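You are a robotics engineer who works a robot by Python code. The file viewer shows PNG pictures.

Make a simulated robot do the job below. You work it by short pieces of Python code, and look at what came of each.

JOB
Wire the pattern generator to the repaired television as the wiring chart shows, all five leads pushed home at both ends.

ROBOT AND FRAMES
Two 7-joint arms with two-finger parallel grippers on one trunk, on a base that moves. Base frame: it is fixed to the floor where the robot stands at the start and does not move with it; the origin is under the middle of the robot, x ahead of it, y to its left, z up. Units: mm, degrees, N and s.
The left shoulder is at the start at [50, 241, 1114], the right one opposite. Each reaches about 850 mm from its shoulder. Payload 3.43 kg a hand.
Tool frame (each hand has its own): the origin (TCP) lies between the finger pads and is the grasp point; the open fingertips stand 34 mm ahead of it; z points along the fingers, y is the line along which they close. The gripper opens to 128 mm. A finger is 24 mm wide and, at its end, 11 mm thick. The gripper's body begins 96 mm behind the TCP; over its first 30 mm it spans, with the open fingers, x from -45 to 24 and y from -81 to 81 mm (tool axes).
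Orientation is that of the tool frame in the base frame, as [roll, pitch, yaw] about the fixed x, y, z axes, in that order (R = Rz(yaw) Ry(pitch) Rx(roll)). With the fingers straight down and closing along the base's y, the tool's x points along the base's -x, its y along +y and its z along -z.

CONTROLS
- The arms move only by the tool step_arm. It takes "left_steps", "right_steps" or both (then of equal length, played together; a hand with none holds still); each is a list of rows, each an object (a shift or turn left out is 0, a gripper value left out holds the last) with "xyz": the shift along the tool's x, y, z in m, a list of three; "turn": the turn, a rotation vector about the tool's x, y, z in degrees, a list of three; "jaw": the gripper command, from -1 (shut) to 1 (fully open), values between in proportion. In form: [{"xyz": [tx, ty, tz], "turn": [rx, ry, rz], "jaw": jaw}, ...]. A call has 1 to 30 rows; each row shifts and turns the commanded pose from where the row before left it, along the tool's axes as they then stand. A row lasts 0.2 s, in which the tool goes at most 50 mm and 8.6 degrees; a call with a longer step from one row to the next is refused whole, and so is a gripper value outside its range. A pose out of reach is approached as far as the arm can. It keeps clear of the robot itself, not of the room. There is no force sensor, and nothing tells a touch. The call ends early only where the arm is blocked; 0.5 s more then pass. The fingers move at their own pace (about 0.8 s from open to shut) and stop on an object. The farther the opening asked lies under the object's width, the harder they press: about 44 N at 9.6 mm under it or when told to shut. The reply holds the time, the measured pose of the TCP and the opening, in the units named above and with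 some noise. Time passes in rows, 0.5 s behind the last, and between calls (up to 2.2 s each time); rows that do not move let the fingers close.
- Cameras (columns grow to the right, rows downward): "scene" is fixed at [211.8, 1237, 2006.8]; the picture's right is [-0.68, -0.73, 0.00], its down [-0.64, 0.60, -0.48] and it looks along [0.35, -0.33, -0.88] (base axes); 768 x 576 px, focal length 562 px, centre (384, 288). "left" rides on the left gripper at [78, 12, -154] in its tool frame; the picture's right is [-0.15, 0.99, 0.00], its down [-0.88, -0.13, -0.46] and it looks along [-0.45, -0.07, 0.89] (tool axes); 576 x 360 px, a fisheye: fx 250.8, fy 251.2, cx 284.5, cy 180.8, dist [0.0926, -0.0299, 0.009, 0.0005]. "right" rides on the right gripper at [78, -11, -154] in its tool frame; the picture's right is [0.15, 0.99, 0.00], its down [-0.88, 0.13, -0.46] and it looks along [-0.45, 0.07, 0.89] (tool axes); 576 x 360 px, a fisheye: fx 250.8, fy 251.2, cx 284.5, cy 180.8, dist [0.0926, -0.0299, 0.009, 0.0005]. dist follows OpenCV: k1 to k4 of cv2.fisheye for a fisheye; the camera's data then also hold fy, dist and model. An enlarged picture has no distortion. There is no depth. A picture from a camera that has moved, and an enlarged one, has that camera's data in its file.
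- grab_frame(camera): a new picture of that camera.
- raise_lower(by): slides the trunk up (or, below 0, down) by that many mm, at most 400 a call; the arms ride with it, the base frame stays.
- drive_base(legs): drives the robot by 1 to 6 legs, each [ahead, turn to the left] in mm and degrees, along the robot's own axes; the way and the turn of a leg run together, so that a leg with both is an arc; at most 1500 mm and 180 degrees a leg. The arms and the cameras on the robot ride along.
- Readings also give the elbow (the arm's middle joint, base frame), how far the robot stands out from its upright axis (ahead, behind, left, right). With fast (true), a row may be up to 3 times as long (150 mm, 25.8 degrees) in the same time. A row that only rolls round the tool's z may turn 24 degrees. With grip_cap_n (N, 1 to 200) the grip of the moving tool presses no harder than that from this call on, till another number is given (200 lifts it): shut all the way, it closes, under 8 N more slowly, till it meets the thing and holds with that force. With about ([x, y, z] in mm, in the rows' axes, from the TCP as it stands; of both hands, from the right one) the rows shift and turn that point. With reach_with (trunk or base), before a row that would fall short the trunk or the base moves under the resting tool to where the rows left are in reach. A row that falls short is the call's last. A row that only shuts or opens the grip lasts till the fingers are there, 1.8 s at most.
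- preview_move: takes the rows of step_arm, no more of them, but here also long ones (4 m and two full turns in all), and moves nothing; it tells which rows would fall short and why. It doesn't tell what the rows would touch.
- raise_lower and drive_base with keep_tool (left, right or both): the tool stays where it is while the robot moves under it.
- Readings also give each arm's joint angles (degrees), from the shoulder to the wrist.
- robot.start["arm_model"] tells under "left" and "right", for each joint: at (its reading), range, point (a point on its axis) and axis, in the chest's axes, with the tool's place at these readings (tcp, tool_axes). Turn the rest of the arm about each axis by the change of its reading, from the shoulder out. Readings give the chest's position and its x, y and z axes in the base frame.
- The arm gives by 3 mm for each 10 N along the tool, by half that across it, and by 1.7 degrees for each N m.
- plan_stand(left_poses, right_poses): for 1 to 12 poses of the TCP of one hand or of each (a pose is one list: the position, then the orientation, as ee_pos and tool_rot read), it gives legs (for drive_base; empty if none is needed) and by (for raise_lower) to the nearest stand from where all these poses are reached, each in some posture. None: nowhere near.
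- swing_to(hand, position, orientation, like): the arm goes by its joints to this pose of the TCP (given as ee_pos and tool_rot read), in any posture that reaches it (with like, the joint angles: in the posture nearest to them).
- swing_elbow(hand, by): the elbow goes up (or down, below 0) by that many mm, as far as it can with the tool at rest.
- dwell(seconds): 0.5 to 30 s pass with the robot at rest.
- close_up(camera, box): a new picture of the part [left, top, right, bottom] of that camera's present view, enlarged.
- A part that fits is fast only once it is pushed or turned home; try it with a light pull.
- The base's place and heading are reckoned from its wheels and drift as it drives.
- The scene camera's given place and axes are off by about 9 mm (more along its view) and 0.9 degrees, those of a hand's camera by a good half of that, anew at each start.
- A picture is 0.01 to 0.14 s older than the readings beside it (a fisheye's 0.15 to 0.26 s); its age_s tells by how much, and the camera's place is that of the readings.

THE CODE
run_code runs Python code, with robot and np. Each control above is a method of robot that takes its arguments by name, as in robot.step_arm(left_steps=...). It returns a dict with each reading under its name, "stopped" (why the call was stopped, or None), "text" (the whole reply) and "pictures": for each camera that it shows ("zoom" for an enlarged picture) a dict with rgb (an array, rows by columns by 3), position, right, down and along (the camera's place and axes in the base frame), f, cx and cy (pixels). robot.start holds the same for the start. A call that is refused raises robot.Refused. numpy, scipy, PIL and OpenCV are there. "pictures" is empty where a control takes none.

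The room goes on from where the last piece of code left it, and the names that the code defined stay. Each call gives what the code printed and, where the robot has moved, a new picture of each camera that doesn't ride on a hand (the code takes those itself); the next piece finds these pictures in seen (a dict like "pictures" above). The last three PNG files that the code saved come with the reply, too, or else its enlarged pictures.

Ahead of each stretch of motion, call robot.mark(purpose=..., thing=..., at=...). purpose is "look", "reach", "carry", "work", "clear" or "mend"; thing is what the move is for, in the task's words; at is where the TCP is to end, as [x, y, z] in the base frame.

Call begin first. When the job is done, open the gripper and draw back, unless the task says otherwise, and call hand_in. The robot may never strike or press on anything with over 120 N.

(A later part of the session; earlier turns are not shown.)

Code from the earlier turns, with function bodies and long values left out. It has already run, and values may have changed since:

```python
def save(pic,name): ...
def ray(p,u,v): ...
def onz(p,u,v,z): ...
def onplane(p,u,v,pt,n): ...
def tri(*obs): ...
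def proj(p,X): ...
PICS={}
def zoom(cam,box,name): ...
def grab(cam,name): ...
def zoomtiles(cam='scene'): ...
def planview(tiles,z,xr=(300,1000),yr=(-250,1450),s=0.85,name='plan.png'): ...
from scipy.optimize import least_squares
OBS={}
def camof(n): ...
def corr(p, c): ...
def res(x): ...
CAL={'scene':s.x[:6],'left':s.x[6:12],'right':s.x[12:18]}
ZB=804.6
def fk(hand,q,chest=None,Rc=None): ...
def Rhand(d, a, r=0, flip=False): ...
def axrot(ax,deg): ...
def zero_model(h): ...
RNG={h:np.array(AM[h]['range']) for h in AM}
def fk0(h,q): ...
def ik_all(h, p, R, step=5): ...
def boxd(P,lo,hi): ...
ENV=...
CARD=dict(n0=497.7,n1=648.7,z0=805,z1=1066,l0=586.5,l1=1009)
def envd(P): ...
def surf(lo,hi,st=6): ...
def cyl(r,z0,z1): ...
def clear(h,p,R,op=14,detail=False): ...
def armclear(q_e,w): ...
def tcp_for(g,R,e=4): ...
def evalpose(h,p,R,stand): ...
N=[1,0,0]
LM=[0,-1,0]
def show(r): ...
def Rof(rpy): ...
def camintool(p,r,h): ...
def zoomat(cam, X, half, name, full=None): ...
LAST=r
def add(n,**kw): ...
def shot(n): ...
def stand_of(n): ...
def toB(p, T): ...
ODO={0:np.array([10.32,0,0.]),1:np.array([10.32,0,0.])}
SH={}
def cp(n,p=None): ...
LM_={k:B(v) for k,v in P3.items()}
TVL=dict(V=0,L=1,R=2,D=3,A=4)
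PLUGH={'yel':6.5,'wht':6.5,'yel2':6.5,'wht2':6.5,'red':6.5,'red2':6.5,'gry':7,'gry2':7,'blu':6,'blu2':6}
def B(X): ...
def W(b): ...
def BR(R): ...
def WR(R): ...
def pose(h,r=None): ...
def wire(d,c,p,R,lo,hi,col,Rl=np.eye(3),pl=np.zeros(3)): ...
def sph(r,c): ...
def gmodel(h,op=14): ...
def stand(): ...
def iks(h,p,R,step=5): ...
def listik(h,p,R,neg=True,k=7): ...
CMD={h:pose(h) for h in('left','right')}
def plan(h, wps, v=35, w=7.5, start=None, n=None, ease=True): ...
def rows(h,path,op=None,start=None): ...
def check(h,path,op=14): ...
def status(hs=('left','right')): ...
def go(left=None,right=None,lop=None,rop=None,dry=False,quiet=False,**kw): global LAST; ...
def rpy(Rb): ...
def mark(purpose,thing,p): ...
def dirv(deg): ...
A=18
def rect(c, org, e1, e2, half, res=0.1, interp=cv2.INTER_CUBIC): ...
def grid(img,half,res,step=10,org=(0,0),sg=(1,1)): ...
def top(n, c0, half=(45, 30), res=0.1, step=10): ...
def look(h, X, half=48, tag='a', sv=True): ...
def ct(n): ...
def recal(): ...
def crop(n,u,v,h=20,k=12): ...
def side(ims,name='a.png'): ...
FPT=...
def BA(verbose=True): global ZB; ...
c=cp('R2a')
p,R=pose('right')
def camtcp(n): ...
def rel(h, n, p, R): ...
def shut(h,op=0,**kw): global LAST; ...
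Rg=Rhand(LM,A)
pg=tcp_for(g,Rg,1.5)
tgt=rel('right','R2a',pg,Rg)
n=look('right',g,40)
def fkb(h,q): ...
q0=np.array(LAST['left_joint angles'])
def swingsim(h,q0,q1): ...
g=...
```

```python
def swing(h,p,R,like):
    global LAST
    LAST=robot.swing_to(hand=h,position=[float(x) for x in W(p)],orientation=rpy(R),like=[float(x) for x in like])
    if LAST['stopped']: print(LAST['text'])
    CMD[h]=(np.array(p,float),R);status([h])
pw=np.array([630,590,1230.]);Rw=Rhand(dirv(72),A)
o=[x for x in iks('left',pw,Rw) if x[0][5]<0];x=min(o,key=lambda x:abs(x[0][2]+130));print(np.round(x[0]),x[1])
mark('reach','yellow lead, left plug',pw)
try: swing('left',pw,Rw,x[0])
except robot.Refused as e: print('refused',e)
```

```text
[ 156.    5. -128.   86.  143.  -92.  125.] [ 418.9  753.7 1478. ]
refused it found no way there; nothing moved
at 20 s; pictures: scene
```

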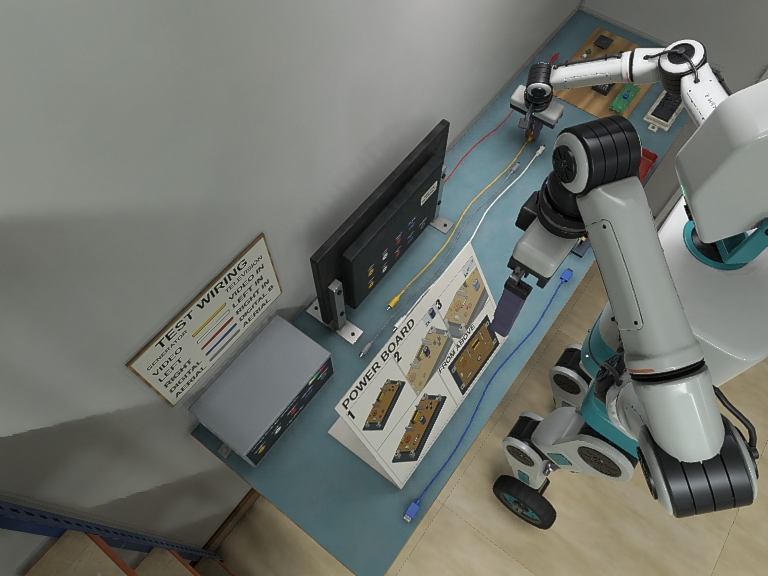

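```python
from scipy.optimize import minimize
q1=x[0].copy()
def legs(qm):
    return [swingsim('left',q0,qm),swingsim('left',qm,q1)]
def fast_T(qa,qb,n=9): return np.array([fkb('left',qa+(qb-qa)*u)[0] for u in np.linspace(0,1,n)])
def cost(qm):
    c=0
    for a,b in((q0,qm),(qm,q1)):
        T=fast_T(a,b);c+=np.linalg.norm(np.diff(T,axis=0),axis=1).sum()+3*np.maximum(0,1220-T[:,2]).sum()+3*np.maximum(0,T[:,0]-760).sum()+3*np.maximum(0,400-T[:,0]).sum()+1.0*np.abs(b-a).sum()
        A_,B_=T[0],T[-1];e=(B_-A_)/np.linalg.norm(B_-A_);s=np.clip((T-A_)@e,0,np.linalg.norm(B_-A_));c+=5*max(0,np.linalg.norm(T-A_-s[:,None]*e,axis=1).max()-160)+5*max(0,min(A_[2],B_[2])-T[:,2].min()-30)
    return c
qm=(q0+q1)/2;print(qm,cost(qm),[(round(a),round(b)) for a,b,_ in legs(qm)],fkb('left',qm)[0])
s=minimize(cost,qm,method='Powell',bounds=[(a+8,b-8) for a,b in RNG['left']],options=dict(maxfev=1500));qm=s.x
print(qm,cost(qm),[(round(a),round(b)) for a,b,_ in legs(qm)],fkb('left',qm))
for a,b,T in legs(qm):print(np.round(T[::5]))
```

```text
[ 83.1  74.3 -47.4  90.   59.4  11.3 -11.2] 3933.4337064956762 [(141, 0), (218, -7)] [ 775.6  929.8 1546.5]
[111.8  83.2 -75.8 136.   28.6 -11.6  55.3] 1878.9193475381983 [(77, -5), (134, -14)] (array([ 635.9,  661.1, 1434.3]), array([[ 0.6,  0.5,  0.6],
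       [ 0.1,  0.7, -0.7],
       [-0.8,  0.5,  0.4]]), array([[ 279.1,  747. , 1200.7],
       [ 279.1,  747. , 1200.7],
       [ 279.1,  747. , 1200.7],
       [ 334.9, 1051.5, 1225.9],
       [ 487.4,  822.7, 1347.4],
       [ 487.4,  822.7, 1347.4],
       [ 487.4,  822.7, 1347.4]]))
[[ 476.  782. 1363.]
 [ 498.  776. 1362.]
 [ 523.  768. 1392.]
 [ 548.  765. 1434.]
 [ 576.  758. 1465.]
 [ 609.  723. 1468.]
 [ 636.  661. 1434.]]
[[ 636.  661. 1434.]
 [ 709.  635. 1408.]
 [ 753.  599. 1349.]
 [ 760.  576. 1282.]
 [ 735.  576. 1233.]
 [ 689.  588. 1216.]
 [ 630.  590. 1230.]]
at 20 s; pictures: none, as the robot has not moved
```

```python
pm,Rm,_=fkb('left',qm)
mark('reach','yellow lead, left plug',pw)
try:
    swing('left',pm,Rm,qm)
    swing('left',pw,Rw,q1)
except robot.Refused as e: print('refused',e)
```

```text
refused it found no way there; nothing moved
at 20 s; pictures: scene
```

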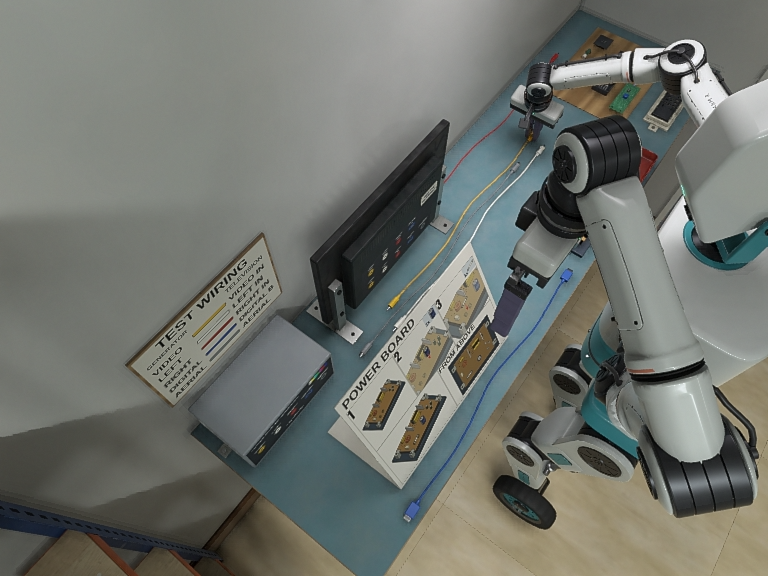

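```python
def prev(h,wps):
    print(robot.preview_move(**{h+'_steps':rows(h,wps)})['text'])
Rp=Rhand(dirv(72),A);pp=tcp_for([675,480,ZB+6],Rp,1.5)
Rv=Rhand(N,A);pv=tcp_for([728,1121,854],Rv,1.5)
prev('left',[(np.array([630,520,1150.]),Rp),(pp,Rp)])
prev('left',[(np.array([630,520,1150.]),Rp),(pp,Rp),(np.array([720,520,1130.]),Rp),(np.array([720,1100,1130.]),Rv),(pv,Rv)])
prev('left',[(np.array([720,1100,1130.]),Rv),(pv,Rv)])
for nm,p,R in(('pick',pp,Rp),('genV',pv,Rv),('genA',tcp_for([728,929,854],Rhand(N,A,45)),Rhand(N,A,45))):
    print(nm)
    o=[x for x in iks('left',p,R) if x[0][5]>0];o.sort(key=lambda x:-x[1][2])
    for x in o[::5]: print('   ',np.round(x[0]),np.round(x[1]))
```

```text
left hand would fall short: row 1, 2 (row 1: joint 2 at its end (1 is at the shoulder); short by 181.0 mm and 36.0 degrees; another posture of the arm reaches the last pose; with reach_with the robot looks for a place from which the rows are in reach)
left hand would fall short: row 1, 2, 3, 4, 5 (row 1: joint 2 at its end (1 is at the shoulder); short by 181.0 mm and 36.0 degrees; another posture of the arm reaches the last pose; with reach_with the robot looks for a place from which the rows are in reach)
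left hand would fall short: row 1, 2 (row 1: joint 7 at its end (1 is at the shoulder); short by 112.0 mm and 5.0 degrees; another posture of the arm reaches the last pose; with reach_with the robot looks for a place from which the rows are in reach)
pick
    [ 103.  -21. -139.   69.  -62.   64.  -31.] [ 556.  616. 1251.]
    [  92.  -12. -121.   69.  -84.   77.  -26.] [ 577.  658. 1202.]
    [  79.   -7. -103.   69. -105.   92.  -28.] [ 577.  683. 1139.]
    [  65.   -6.  -83.   69. -126.  105.  -34.] [ 556.  687. 1074.]
    [  52.  -10.  -65.   69. -151.  114.  -45.] [ 520.  669. 1020.]
genV
    [-58. 137. -22.  67.  21.  35. 118.] [ 483.  958. 1303.]
    [-63. 145. -32.  67.  43.  40. 106.] [ 510.  930. 1299.]
    [-53. 124.  -4.  67. -20.  35. 142.] [ 435. 1001. 1288.]
    [107.  25. 132.  67.  71.  51.  96.] [ 548.  886. 1270.]
    [-57. 111.  20.  67. -54.  43. 160.] [ 394. 1032. 1248.]
    [-65. 106.  36.  67. -65.  48. 164.] [ 381. 1039. 1227.]
    [ 90.  15. 109.  67. 101.  71.  94.] [ 575.  841. 1195.]
    [ 59.  78. -69.  67. -88.  62. 168.] [ 360. 1045. 1165.]
    [ 76.  13.  91.  67. 121.  84.  99.] [ 570.  831. 1130.]
    [  28.   68.  -17.   67. -108.   76.  166.] [ 358. 1030. 1101.]
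    [ 63.  15.  73.  67. 142.  94. 108.] [ 545.  840. 1070.]
    [  25.   54.    6.   67. -128.   88.  159.] [ 378.  998. 1047.]
    [  28.   46.   17.   67. -141.   94.  153.] [ 397.  973. 1024.]
    [  35.   34.   33.   67. -163.  100.  141.] [ 440.  927. 1005.]
genA
    [100.  30. 145.  63.  77.  84. 105.] [ 545.  905. 1230.]
    [ 92.  22. 131.  63.  94.  94. 104.] [ 564.  871. 1200.]
    [  80.   73. -112.   63.  -22.   62.  148.] [ 391. 1036. 1175.]
    [ 81.  15. 113.  63. 116. 107. 108.] [ 571.  840. 1147.]
    [ 39.  71. -51.  63. -49.  69. 160.] [ 367. 1033. 1118.]
    [ 24.  62. -20.  63. -67.  78. 166.] [ 362. 1017. 1072.]
    [ 21.  50.   4.  63. -89.  91. 168.] [ 373.  983. 1022.]
    [  25.   37.   23.   63. -110.  104.  166.] [401. 939. 989.]
at 20 s; pictures: scene
```

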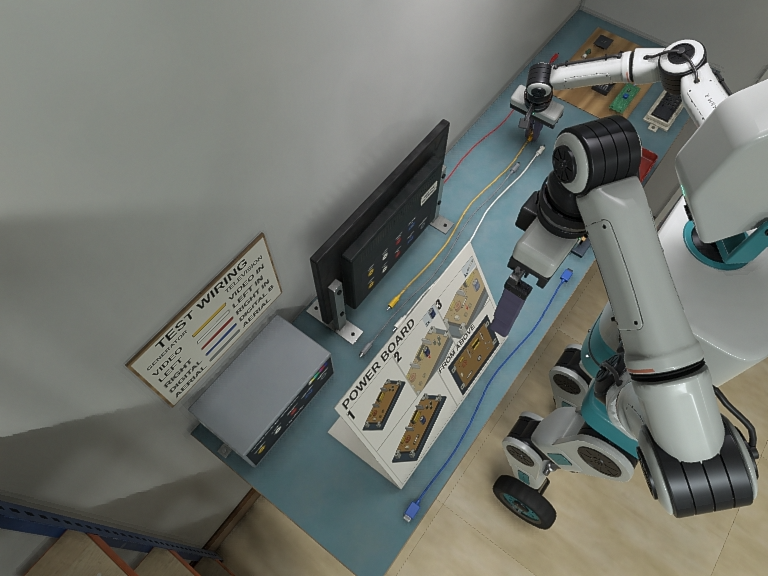

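```python
cands=[]
for j4max in(115,100):
    bnd=[(a+8,b-8) for a,b in RNG['left']];bnd[3]=(30,j4max)
    s=minimize(cost,(q0+q1)/2,method='Powell',bounds=bnd,options=dict(maxfev=1200));cands.append(s.x)
    print(np.round(s.x),round(s.fun),[(round(a),round(b)) for a,b,_ in legs(s.x)],np.round(fkb('left',s.x)[0]),np.round(fkb('left',s.x)[2][[3,5]]).tolist(),max(T[:,0].max() for _,_,T in legs(s.x)))
```

```text
[112.  59. -77. 115.  54.   3. -45.] 2057 [(147, 0), (151, -12)] [ 665.  568. 1499.] [[445.0, 1000.0, 1272.0], [580.0, 764.0, 1400.0]] 758.6110462911782
[114.  52. -56. 100.  38.  -8.  93.] 2440 [(163, 0), (189, -1)] [ 650.  658. 1681.] [[465.0, 978.0, 1293.0], [557.0, 798.0, 1516.0]] 763.9882625332607
at 20 s; pictures: none, as the robot has not moved
```

```python
def tryswing(h,q):
    p,R,_=fkb(h,q)
    try: swing(h,p,R,q);return True
    except robot.Refused as e: print('refused',np.round(q),e);return False
mark('reach','yellow lead, left plug',pw)
ok=False
for q in(cands[0],np.array([105,55,-70,105,55,3,0.])):
    print([(round(a),round(b),round(T[:,0].max())) for a,b,T in legs(q)])
    if tryswing('left',q): ok=True;break
if ok: tryswing('left',q1)
```

```text
[(147, 0, 665), (151, -12, 759)]
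refused [112.  59. -77. 115.  54.   3. -45.] it found no way there; nothing moved
[(168, 0, 727), (163, -11, 784)]
refused [105.  55. -70. 105.  55.   3.   0.] it found no way there; nothing moved
at 20 s; pictures: scene
```

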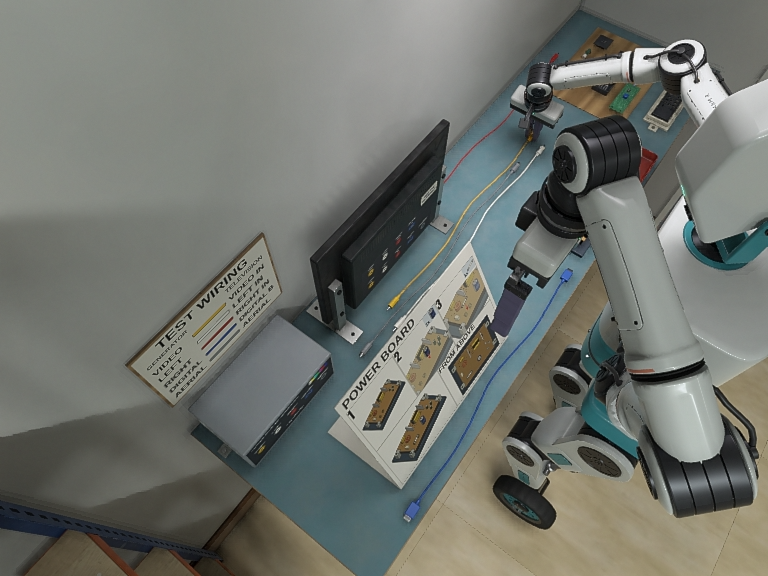

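```python
qm=cands[0]
wps=[fkb('left',q0+(qm-q0)*u)[:2] for u in(0.12,0.24,0.36)]
print([np.round(w[0]) for w in wps])
path=plan('left',wps)
t=robot.preview_move(left_steps=rows('left',path))['text'];print(t,len(path))
if t.startswith('every'):
    go(left=path)
```

```text
[array([ 484.,  780., 1371.]), array([ 497.,  778., 1400.]), array([ 510.,  783., 1443.])]
every row is in reach 14
{"left joints allow a turn about the tool's z of": [80.0, -310.0]}
left at [ 511.4  783.5 1443.1] cmd err [1.  0.4 0.3] [0.1 0.1 0.1] open 128.1 q [ 42.  97.  14. 101. -15.  77. -93.] elbow [ 273. 1055. 1244.] arm 350
t 23.8 chest [ 224.7  507.7 1200.3]
at 24 s; pictures: scene
```

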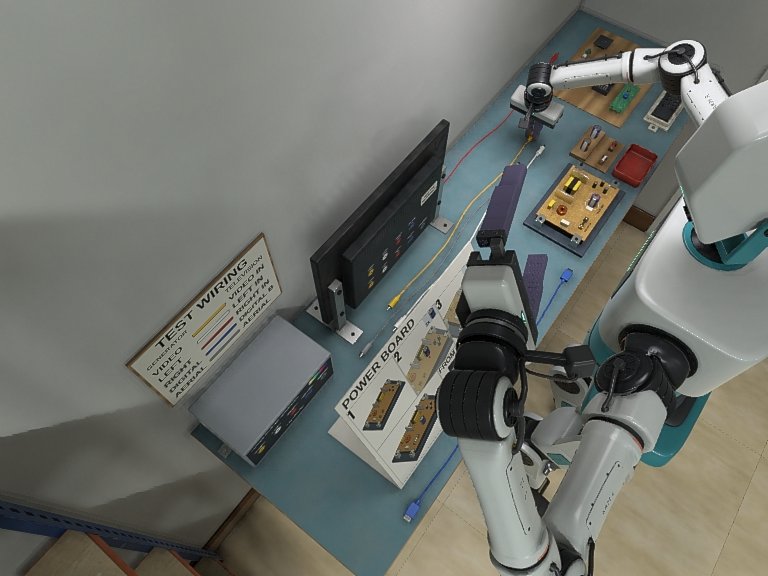

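```python
q0=np.array(LAST['left_joint angles'])
print(swingsim('left',q0,q1)[:2])
mark('reach','yellow lead, left plug',pw)
if not tryswing('left',q1):
    bnd=[(a+8,b-8) for a,b in RNG['left']];bnd[3]=(30,115)
    s=minimize(cost,(q0+q1)/2,method='Powell',bounds=bnd,options=dict(maxfev=1200));qm=s.x
    L_=legs(qm);print(np.round(qm),[(round(a),round(b),round(T[:,0].max()),round(T[:,2].min())) for a,b,T in L_],fkb('left',qm)[0])
    if max(T[:,0].max() for _,_,T in L_)<810 and min(T[:,2].min() for _,_,T in L_)>1190 and tryswing('left',qm): tryswing('left',q1)
```

```text
(np.float64(317.3206036891851), np.float64(-7.869600823439441))
left at [ 630.6  590.3 1229.7] cmd err [ 0.4 -0.6  0.1] [ 0.  -0.2  0. ] open 128.1 q [ 153.    7. -125.   86.  140.  -94.  128.] elbow [ 429.  762. 1472.] arm 245
t 29.2 chest [ 224.9  507.8 1200.6]
at 29 s; pictures: scene
```

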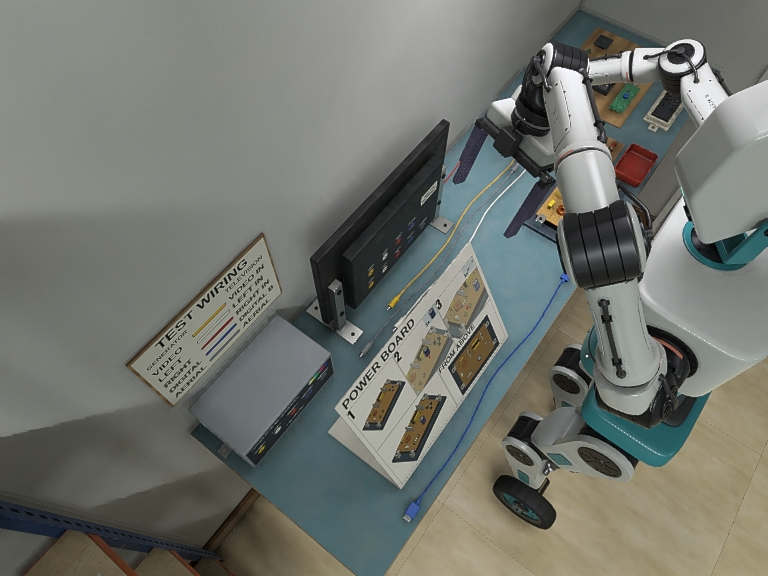

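```python
def d3(az,el): return np.array([np.cos(np.radians(az))*np.cos(np.radians(el)),np.sin(np.radians(az))*np.cos(np.radians(el)),np.sin(np.radians(el))])
for P in([522,110,1300],[510,70,1260]):
  for el,r in((0,0),(20,0),(40,0),(20,-30),(40,-30),(20,30),(40,30),(0,-60)):
    R=Rhand(d3(-110,el),A,r);p=np.array(P,float)
    path=plan('right',[(CMD['right'][0]+[0,10,60],CMD['right'][1]),(p,R)])
    o=iks('right',p,R,10);o=[x for x in o if x[0][5]<0 and x[0][1]<100]
    m=max([np.min(np.minimum(x[0]-RNG['right'][:,0],RNG['right'][:,1]-x[0])) for x in o],default=-1)
    print(P,el,r,np.round(p-236*R[:,2]),len(o),round(m),robot.preview_move(right_steps=rows('right',path))['text'][:150])
```

```text
[522, 110, 1300] 0 0 [ 547.  179. 1524.] 0 -1 right hand would fall short: row 15, 16, 17 (row 15: joint 1, 6 at its end (1 is at the shoulder); short by 17.0 mm and 1.0 degrees; another posture o
[522, 110, 1300] 20 0 [ 572.  247. 1486.] 0 -1 right hand would fall short: row 15, 16, 17 (row 15: joint 1, 3, 6 at its end (1 is at the shoulder); short by 17.0 mm and 1.0 degrees; the last pose 
[522, 110, 1300] 40 0 [ 590.  298. 1425.] 2 0 right hand would fall short: row 14, 15, 16, 17 (row 14: joint 3, 6 at its end (1 is at the shoulder); short by 21.0 mm and 2.0 degrees; another postu
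[522, 110, 1300] 20 -30 [ 463.  275. 1458.] 0 -1 right hand would fall short: row 15, 16, 17 (row 15: joint 1, 6 at its end (1 is at the shoulder); short by 23.0 mm and 2.0 degrees; another posture o
[522, 110, 1300] 40 -30 [ 478.  318. 1402.] 1 2 right hand would fall short: row 15, 16, 17 (row 15: joint 1, 6 at its end (1 is at the shoulder); short by 14.0 mm and 1.0 degrees; another posture o
[522, 110, 1300] 20 30 [ 674.  198. 1458.] 1 0 right hand would fall short: row 12, 13, 14, 15, 16, 17 (row 12: joint 3, 6 at its end (1 is at the shoulder); short by 8.0 mm and 1.0 degrees; anothe
[522, 110, 1300] 40 30 [ 689.  242. 1402.] 1 0 right hand would fall short: row 12, 13, 14, 15, 16, 17 (row 12: joint 3, 6 at its end (1 is at the shoulder); short by 33.0 mm and 4.0 degrees; anoth
[522, 110, 1300] 0 -60 [ 364.  245. 1412.] 0 -1 right hand would fall short: row 15, 16, 17 (row 15: joint 1, 4, 6 at its end (1 is at the shoulder); short by 12.0 mm and 2.0 degrees; another postur
[510, 70, 1260] 0 0 [ 535.  139. 1484.] 0 -1 right hand would fall short: row 14, 15, 16 (row 14: joint 1, 6 at its end (1 is at the shoulder); short by 23.0 mm and 1.0 degrees; another posture o
[510, 70, 1260] 20 0 [ 560.  207. 1446.] 1 2 every row is in reach
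[510, 70, 1260] 40 0 [ 578.  258. 1385.] 2 7 right hand would fall short: row 13, 14, 15, 16 (row 13: joint 3, 6 at its end (1 is at the shoulder); short by 24.0 mm and 2.0 degrees; another postu
[510, 70, 1260] 20 -30 [ 451.  235. 1418.] 1 3 every row is in reach
[510, 70, 1260] 40 -30 [ 466.  278. 1362.] 2 6 right hand would fall short: row 14, 15, 16 (row 14: joint 1, 3, 6 at its end (1 is at the shoulder); short by 16.0 mm and 2.0 degrees; another postur
[510, 70, 1260] 20 30 [ 662.  158. 1418.] 1 1 right hand would fall short: row 12, 13, 14, 15, 16 (row 12: joint 3, 6 at its end (1 is at the shoulder); short by 25.0 mm and 3.0 degrees; another p
[510, 70, 1260] 40 30 [ 677.  202. 1362.] 2 4 right hand would fall short: row 11, 12, 13, 14, 15, 16 (row 11: joint 3, 6 at its end (1 is at the shoulder); short by 13.0 mm and 2.0 degrees; anoth
[510, 70, 1260] 0 -60 [ 352.  205. 1372.] 0 -1 right hand would fall short: row 13, 14, 15 (row 13: joint 4 at its end (1 is at the shoulder); short by 32.0 mm and 5.0 degrees; the last pose is in
at 29 s; pictures: scene
```

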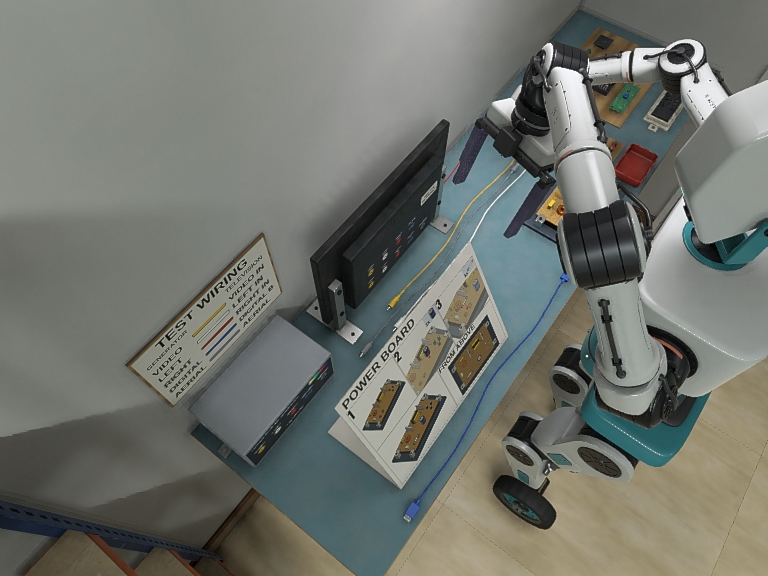

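```python
def margin(h,p,R):
    o=[x for x in iks(h,p,R,10) if x[0][5]<0 and x[0][1]<100]
    return round(max([np.min(np.minimum(x[0]-RNG[h][:,0],RNG[h][:,1]-x[0])) for x in o],default=-1))
for P in([520,60,1270],[500,10,1240]):
  for az,el,r in((-80,20,-20),(-80,35,-20),(-65,35,-20),(-65,20,-20),(-65,35,0),(-80,35,-40),(-50,35,-10),(-65,50,-20)):
    R=Rhand(d3(az,el),A,r);p=np.array(P,float)
    path=plan('right',[(CMD['right'][0]+[0,10,60],CMD['right'][1]),(p,R)])
    print(P,az,el,r,np.round(p-236*R[:,2]),margin('right',p,R),robot.preview_move(right_steps=rows('right',path))['text'][:100])
```

```text
[520, 60, 1270] -80 20 -20 [ 420.  185. 1443.] 0 every row is in reach
[520, 60, 1270] -80 35 -20 [ 413.  225. 1401.] 3 every row is in reach
[520, 60, 1270] -65 35 -20 [ 374.  191. 1401.] 0 every row is in reach
[520, 60, 1270] -65 20 -20 [ 391.  155. 1443.] 2 right hand would fall short: row 14, 15, 16 (row 14: joint 1, 6 at its end (1 is at the shoulder); s
[520, 60, 1270] -65 35 0 [ 440.  231. 1412.] 4 every row is in reach
[520, 60, 1270] -80 35 -40 [ 350.  191. 1369.] -1 right hand would fall short: row 13, 14, 15 (row 13: joint 4 at its end (1 is at the shoulder); shor
[520, 60, 1270] -50 35 -10 [ 370.  178. 1409.] 1 every row is in reach
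[520, 60, 1270] -65 50 -20 [ 362.  216. 1350.] -1 right hand would fall short: row 12, 13, 14, 15, 16 (row 12: joint 4, 6 at its end (1 is at the shou
[500, 10, 1240] -80 20 -20 [ 400.  135. 1413.] 7 every row is in reach
[500, 10, 1240] -80 35 -20 [ 393.  175. 1371.] 0 right hand would fall short: row 12, 13, 14, 15, 16 (row 12: joint 1, 6 at its end (1 is at the shou
[500, 10, 1240] -65 35 -20 [ 354.  141. 1371.] 0 every row is in reach
[500, 10, 1240] -65 20 -20 [ 371.  105. 1413.] 6 every row is in reach
[500, 10, 1240] -65 35 0 [ 420.  181. 1382.] 5 every row is in reach
[500, 10, 1240] -80 35 -40 [ 330.  141. 1339.] -1 right hand would fall short: row 12, 13, 14, 15 (row 12: joint 4 at its end (1 is at the shoulder); 
[500, 10, 1240] -50 35 -10 [ 350.  128. 1379.] 3 every row is in reach
[500, 10, 1240] -65 50 -20 [ 342.  166. 1320.] -1 right hand would fall short: row 12, 13, 14, 15, 16 (row 12: joint 4 at its end (1 is at the shoulde
at 29 s; pictures: scene
```

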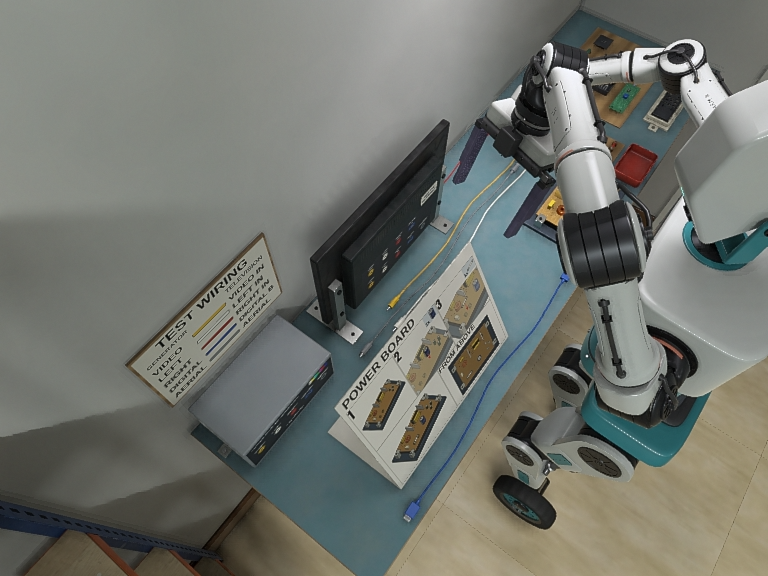

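```python
Rq=Rhand(d3(-85,15),A,-15);pq=np.array([515,35,1210.])
path=plan('right',[(CMD['right'][0]+[0,10,50],CMD['right'][1]),(np.array([650,80,1070.]),Rhand(d3(-88,6),A,-6)),(pq,Rq)],v=28)
t=robot.preview_move(right_steps=rows('right',path))['text'];print(t,len(path))
mark('carry','yellow lead, drawn out from behind the card',pq)
if t.startswith('every'):
    go(right=path)
    n=look('left',[720,540,ZB],60);n2=look('scene',[700,450,ZB+30],80);print(n,n2)
    top(n,[720,540,ZB+6],(150,90),0.3,20).save('a.png')
```

```text
right hand would fall short: row 17, 18, 19 (row 17: joint 1, 6 at its end (1 is at the shoulder); short by 26.0 mm and 2.0 degrees; another posture of the arm reaches the last pose; with reach_with the robot looks for a place from which the rows are in reach) 19
at 29 s; pictures: scene
```

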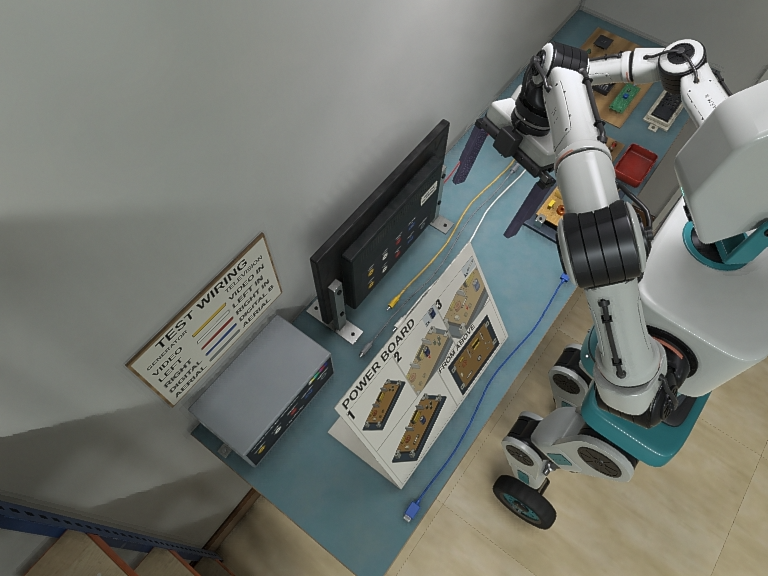

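```python
for P in([510,0,1210],[500,-20,1220],[520,20,1230],[530,20,1270]):
  for az,el,r in((-80,20,-20),(-70,20,-20),(-70,30,-5),(-80,30,-20)):
    R=Rhand(d3(az,el),A,r);p=np.array(P,float)
    path=plan('right',[(CMD['right'][0]+[0,10,50],CMD['right'][1]),(p,R)],v=28)
    print(P,az,el,r,margin('right',p,R),robot.preview_move(right_steps=rows('right',path))['text'][:100])
```

```text
[510, 0, 1210] -80 20 -20 9 every row is in reach
[510, 0, 1210] -70 20 -20 9 every row is in reach
[510, 0, 1210] -70 30 -5 5 right hand would fall short: row 15, 16, 17, 18 (row 15: joint 1, 3, 6 at its end (1 is at the shoul
[510, 0, 1210] -80 30 -20 2 every row is in reach
[500, -20, 1220] -80 20 -20 9 every row is in reach
[500, -20, 1220] -70 20 -20 10 every row is in reach
[500, -20, 1220] -70 30 -5 8 every row is in reach
[500, -20, 1220] -80 30 -20 4 every row is in reach
[520, 20, 1230] -80 20 -20 3 every row is in reach
[520, 20, 1230] -70 20 -20 3 every row is in reach
[520, 20, 1230] -70 30 -5 7 every row is in reach
[520, 20, 1230] -80 30 -20 3 every row is in reach
[530, 20, 1270] -80 20 -20 3 right hand would fall short: row 17, 18, 19, 20 (row 17: joint 1, 6 at its end (1 is at the shoulder
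[530, 20, 1270] -70 20 -20 3 right hand would fall short: row 17, 18, 19, 20 (row 17: joint 1, 6 at its end (1 is at the shoulder
[530, 20, 1270] -70 30 -5 7 every row is in reach
[530, 20, 1270] -80 30 -20 4 every row is in reach
at 29 s; pictures: scene
```

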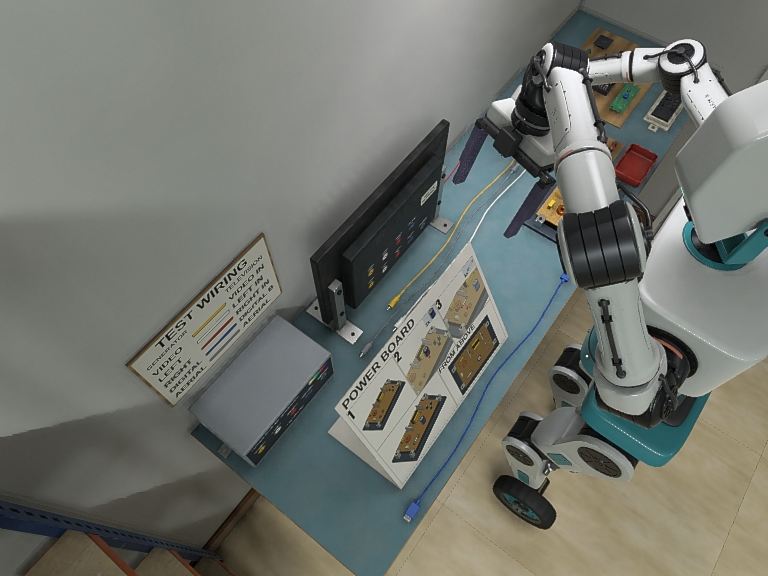

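```python
Rq=Rhand(d3(-80,20),A,-20);pq=np.array([515,18,1208.])
path=plan('right',[(CMD['right'][0]+[0,10,50],CMD['right'][1]),(pq,Rq)],v=28)
t=robot.preview_move(right_steps=rows('right',path))['text'];print(t,len(path))
mark('carry','yellow lead, drawn out from behind the card',pq)
if t.startswith('every'):
    go(right=path)
    n=look('left',[720,540,ZB],60);n2=look('scene',[700,450,ZB+30],80);print(n,n2)
    top(n,[720,540,ZB+6],(150,90),0.3,20).save('a.png')
```

```text
every row is in reach 18
{"right joints allow a turn about the tool's z of": [60.0, -270.0]}
right at [ 514.9   18.1 1208.5] cmd err [-0.1  0.1  0.5] [-0.2  0.3 -0.3] open 10.5 q [  60.  103.  -15.  136.   84. -112.  106.] elbow [ 218.  -36. 1249.] arm 409
t 34.8 chest [ 224.6  506.2 1199.5]
L4a S4a
at 36 s; pictures: scene, L4a.png, S4a.png, a.png
```

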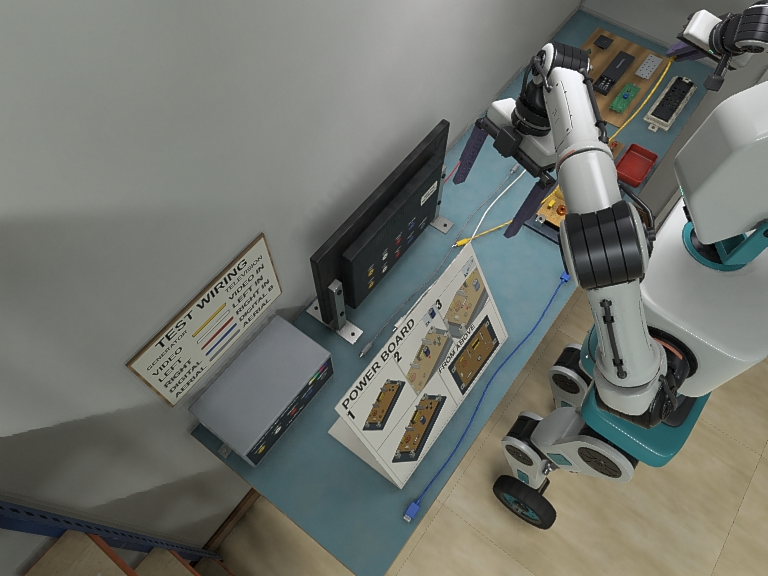

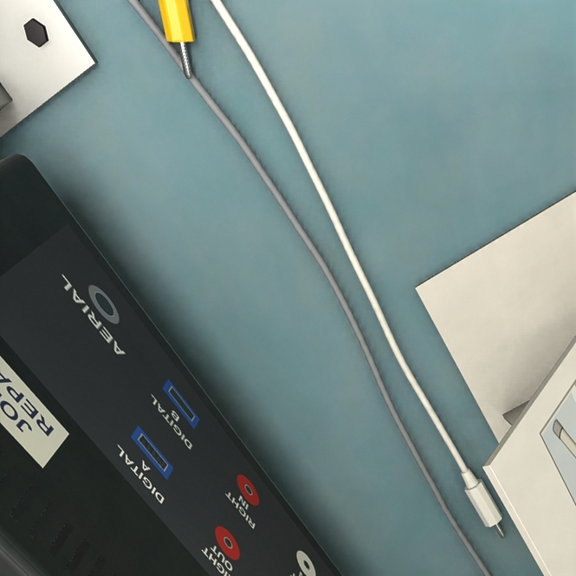

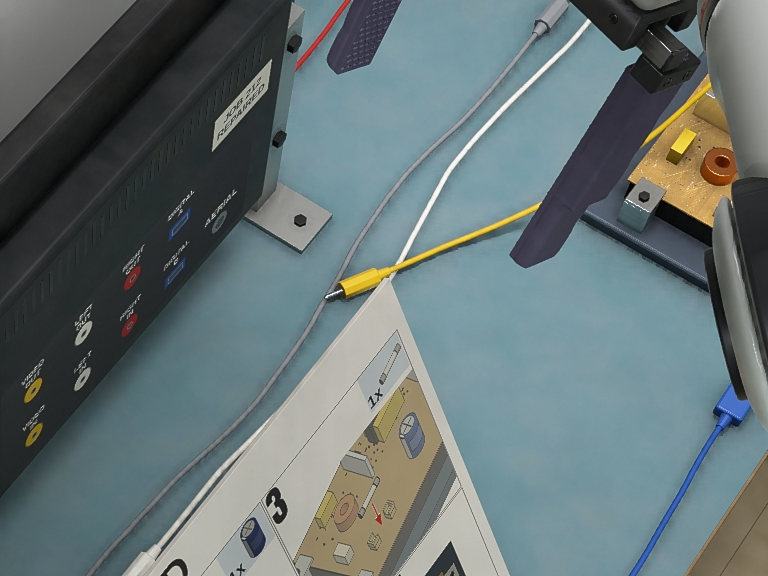

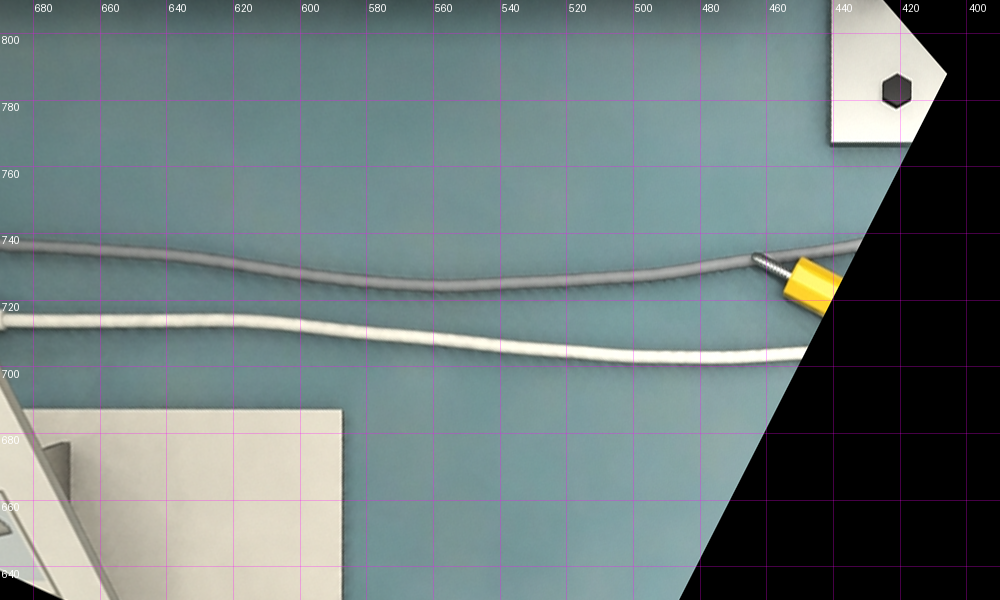

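```python
n=look('left',[715,425,ZB],40,'b');n2=look('scene',[715,430,ZB+6],30,'b')
top(n,[715,430,ZB+6],(55,40),0.11,10).save('a.png')
for az in(60,70):
    R=Rhand(dirv(az),A);p=tcp_for([720,437,ZB+7],R,1.5);print(az,clear('left',p,R));listik('left',p,R)
```

```text
60 [(42.4, 'body', 'postR'), (50.7, 'body', 'panel'), (62.9, 'body', 'tvbox')]
    [  91.  -22. -126.   51.  101.  -75.  133.] elb [ 558.  609. 1192.] arm 67
    [  87.  -20. -119.   51.   92.  -79.  133.] elb [ 561.  619. 1176.] arm 55
    [  83.  -18. -111.   51.   83.  -83.  133.] elb [ 563.  626. 1158.] arm 44
    [  79.  -17. -103.   51.   74.  -88.  132.] elb [ 562.  632. 1139.] arm 34
    [ 75. -16. -95.  51.  65. -92. 131.] elb [ 558.  635. 1120.] arm 27
    [ 70. -16. -87.  51.  56. -96. 129.] elb [ 552.  635. 1101.] arm 24
    [ 66. -17. -80.  51.  47. -99. 126.] elb [ 544.  633. 1083.] arm 23
    [  62.  -18.  -72.   51.   37. -102.  123.] elb [ 534.  629. 1067.] arm 25
    [  57.  -19.  -64.   51.   27. -104.  119.] elb [ 523.  622. 1052.] arm 29
    [  54.  -21.  -56.   51.   17. -106.  115.] elb [ 510.  613. 1040.] arm 35
70 [(29.1, 'body', 'postR'), (40.9, 'body', 'panel'), (59.3, 'body', 'tvbox')]
    [  85.  -22. -118.   43.   94.  -82.  138.] elb [ 555.  606. 1167.] arm 57
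    [  82.  -21. -110.   43.   85.  -86.  138.] elb [ 555.  612. 1151.] arm 47
    [  78.  -20. -102.   43.   75.  -90.  137.] elb [ 554.  617. 1136.] arm 39
    [ 74. -19. -94.  43.  66. -93. 136.] elb [ 551.  619. 1120.] arm 34
    [ 70. -19. -86.  43.  57. -96. 134.] elb [ 546.  619. 1104.] arm 32
    [ 66. -20. -78.  43.  47. -99. 132.] elb [ 539.  617. 1089.] arm 32
    [  63.  -21.  -70.   43.   37. -102.  129.] elb [ 531.  613. 1076.] arm 33
    [  59.  -22.  -62.   43.   27. -104.  126.] elb [ 521.  607. 1064.] arm 37
at 36 s; pictures: L4b.png, S4b.png, a.png
```

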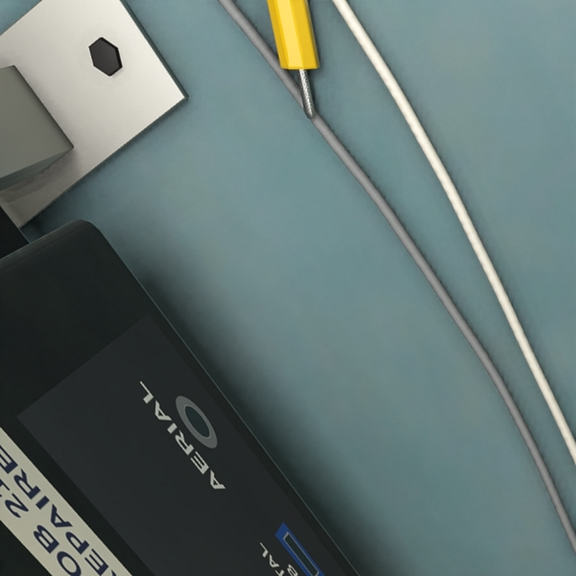

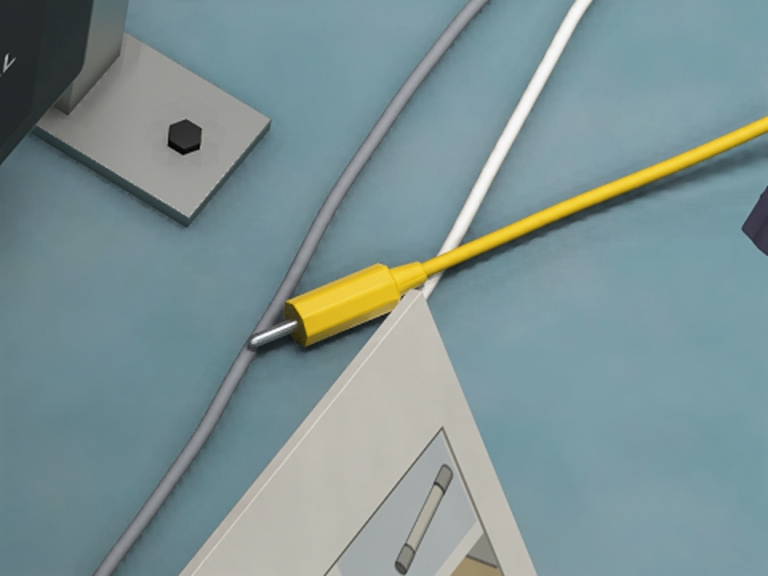

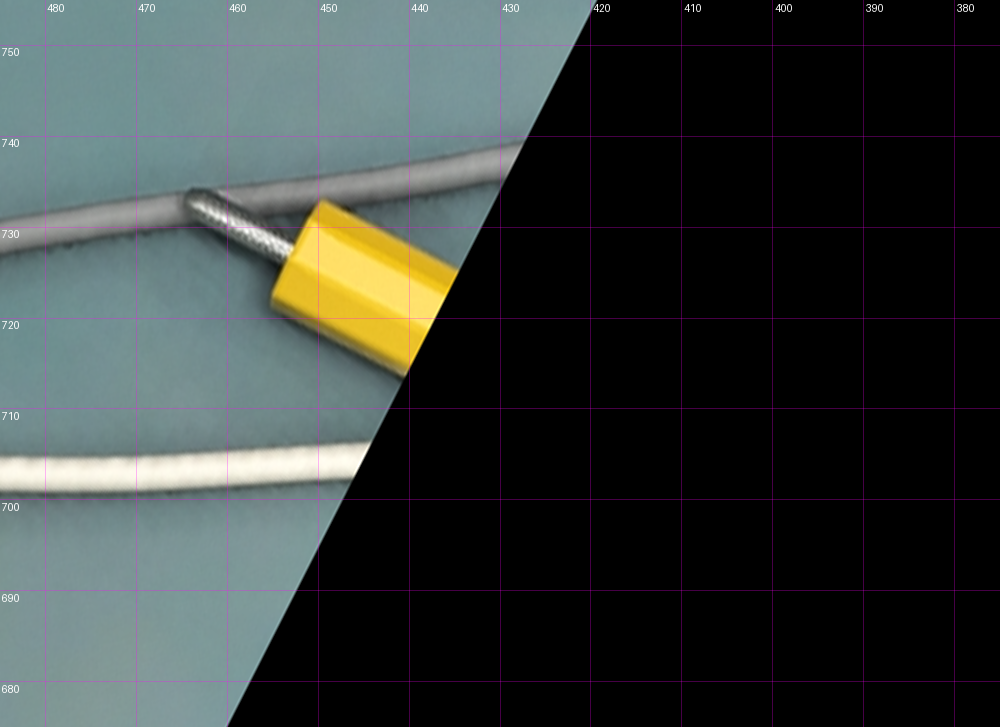

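```python
Rp=Rhand(dirv(62),0);g=np.array([719.5,437.5,ZB+6]);pp=tcp_for(g,Rp,2)
print(clear('left',pp,Rp,26));listik('left',pp,Rp)
path=plan('left',[(np.array([695,465,1120.]),Rhand(dirv(64),5)),(pp+[0,0,45],Rp)])
go(left=path+plan('left',[(pp,Rp)],start=path[-1]),lop=26,dry=True)
```

```text
[(14.1, 'body', 'postR'), (29.1, 'body', 'panel'), (30.6, 'body', 'tvbox')]
    [ 102.  -18. -144.   58.  139.  -53.  117.] elb [ 565.  633. 1244.] arm 35
    [  95.  -11. -128.   58.  117.  -61.  124.] elb [ 579.  664. 1214.] arm 35
    [  87.   -7. -112.   58.   98.  -70.  127.] elb [ 583.  687. 1174.] arm 17
    [ 77.  -4. -95.  58.  81. -80. 127.] elb [ 578.  697. 1130.] arm -6
    [ 68.  -5. -78.  58.  64. -90. 124.] elb [ 564.  695. 1087.] arm -23
    [ 59.  -8. -62.  58.  46. -98. 119.] elb [ 543.  679. 1049.] arm -20
    [  51.  -14.  -45.   58.   27. -104.  111.] elb [ 517.  653. 1022.] arm -8
    [  45.  -22.  -30.   58.    7. -107.  101.] elb [ 489.  619. 1009.] arm 13
left 16 rows; clearance ((14.1, 'body', 'postR', 13), np.float64(4.0))
every row is in reach
at 36 s; pictures: scene
```

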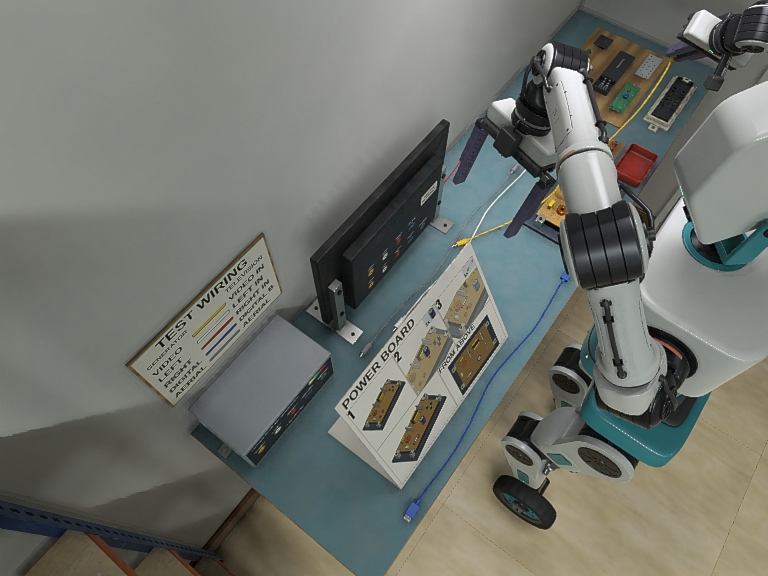

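```python
Rp=Rhand(dirv(62),5);pp=tcp_for(g,Rp,1.2)
path=plan('left',[(np.array([690,460,1120.]),Rhand(dirv(64),8)),(pp-80*Rp[:,2],Rp)])
print(check('left',path,26))
mark('reach','yellow lead, left plug',pp)
go(left=path,lop=26)
n=look('left',g,48);print(n,camtcp(n)[0]);top(n,[718,435,ZB+6]).save('a.png')
```

```text
((36.0, 'body', 'postR', 12), np.float64(83.5))
{"left joints allow a turn about the tool's z of": [300.0, -40.0]}
left at [716.1 430.3 919.1] cmd err [ 1.2  1.4 -1.2] [-0.1  0.2 -0.2] open 25.8 q [ 102.  -11. -119.   62.  113.  -72.  129.] elbow [ 575.  664. 1254.] arm 81
t 39.1 chest [ 225.7  506.4 1199.5]
L5a [715.9 428.9 919.3]
at 39 s; pictures: scene, L5a.png, a.png
```

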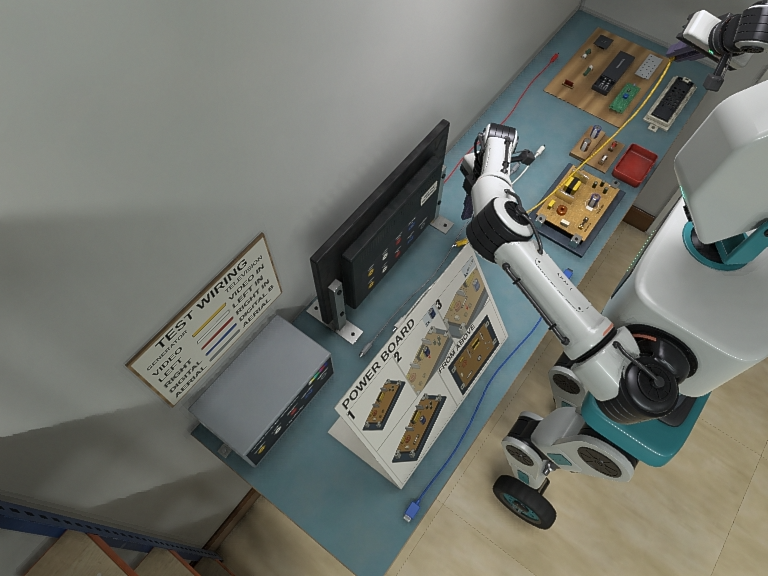

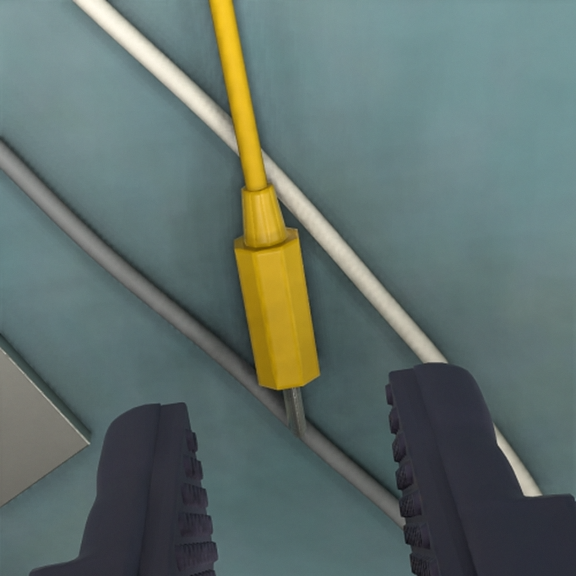

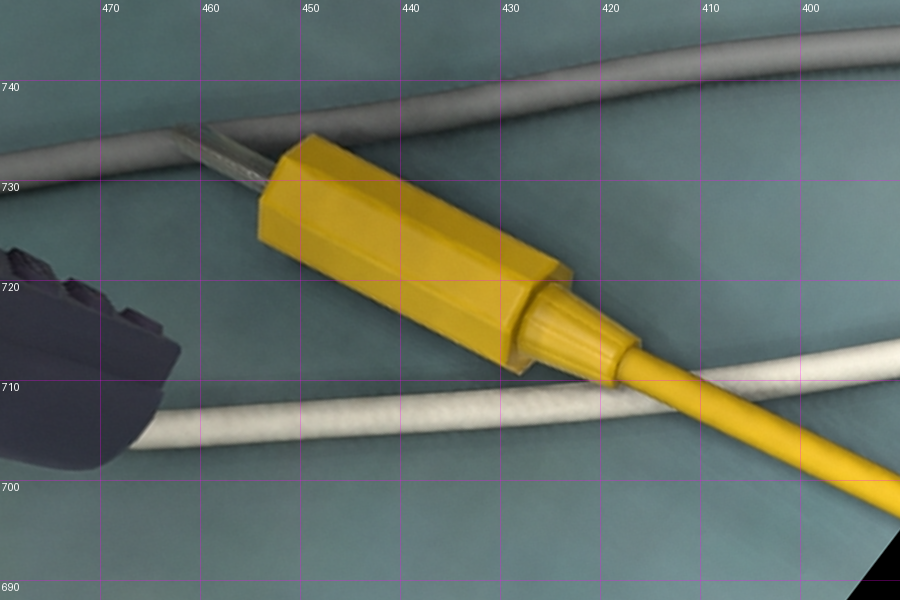

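```python
def face(n,c0,half=(30,20),res=0.1,step=5):
    return grid(rect(cp(n),c0,[0,-1,0],[0,0,1],half,res),half,res,step,(c0[1],c0[2]),(-1,1))
save(PICS['L5'],'b.png')
face('L4a',LM_['tvD']+[0,0,0],(68,18),0.1).save('a.png')
for k in('tvA','tvD','tvR','tvL','tvV','tvbolt2','cPR','cTR'):print(k,proj(cp('L5'),LM_[k]))
```

```text
tvA [275.  267.9]
tvD [302.4 289.2]
tvR [324.8 306. ]
tvL [343.1 319.3]
tvV [358.2 329.9]
tvbolt2 [238.4 159. ]
cPR [376.4 208. ]
cTR [516.9 402.5]
at 39 s; pictures: b.png, a.png
```

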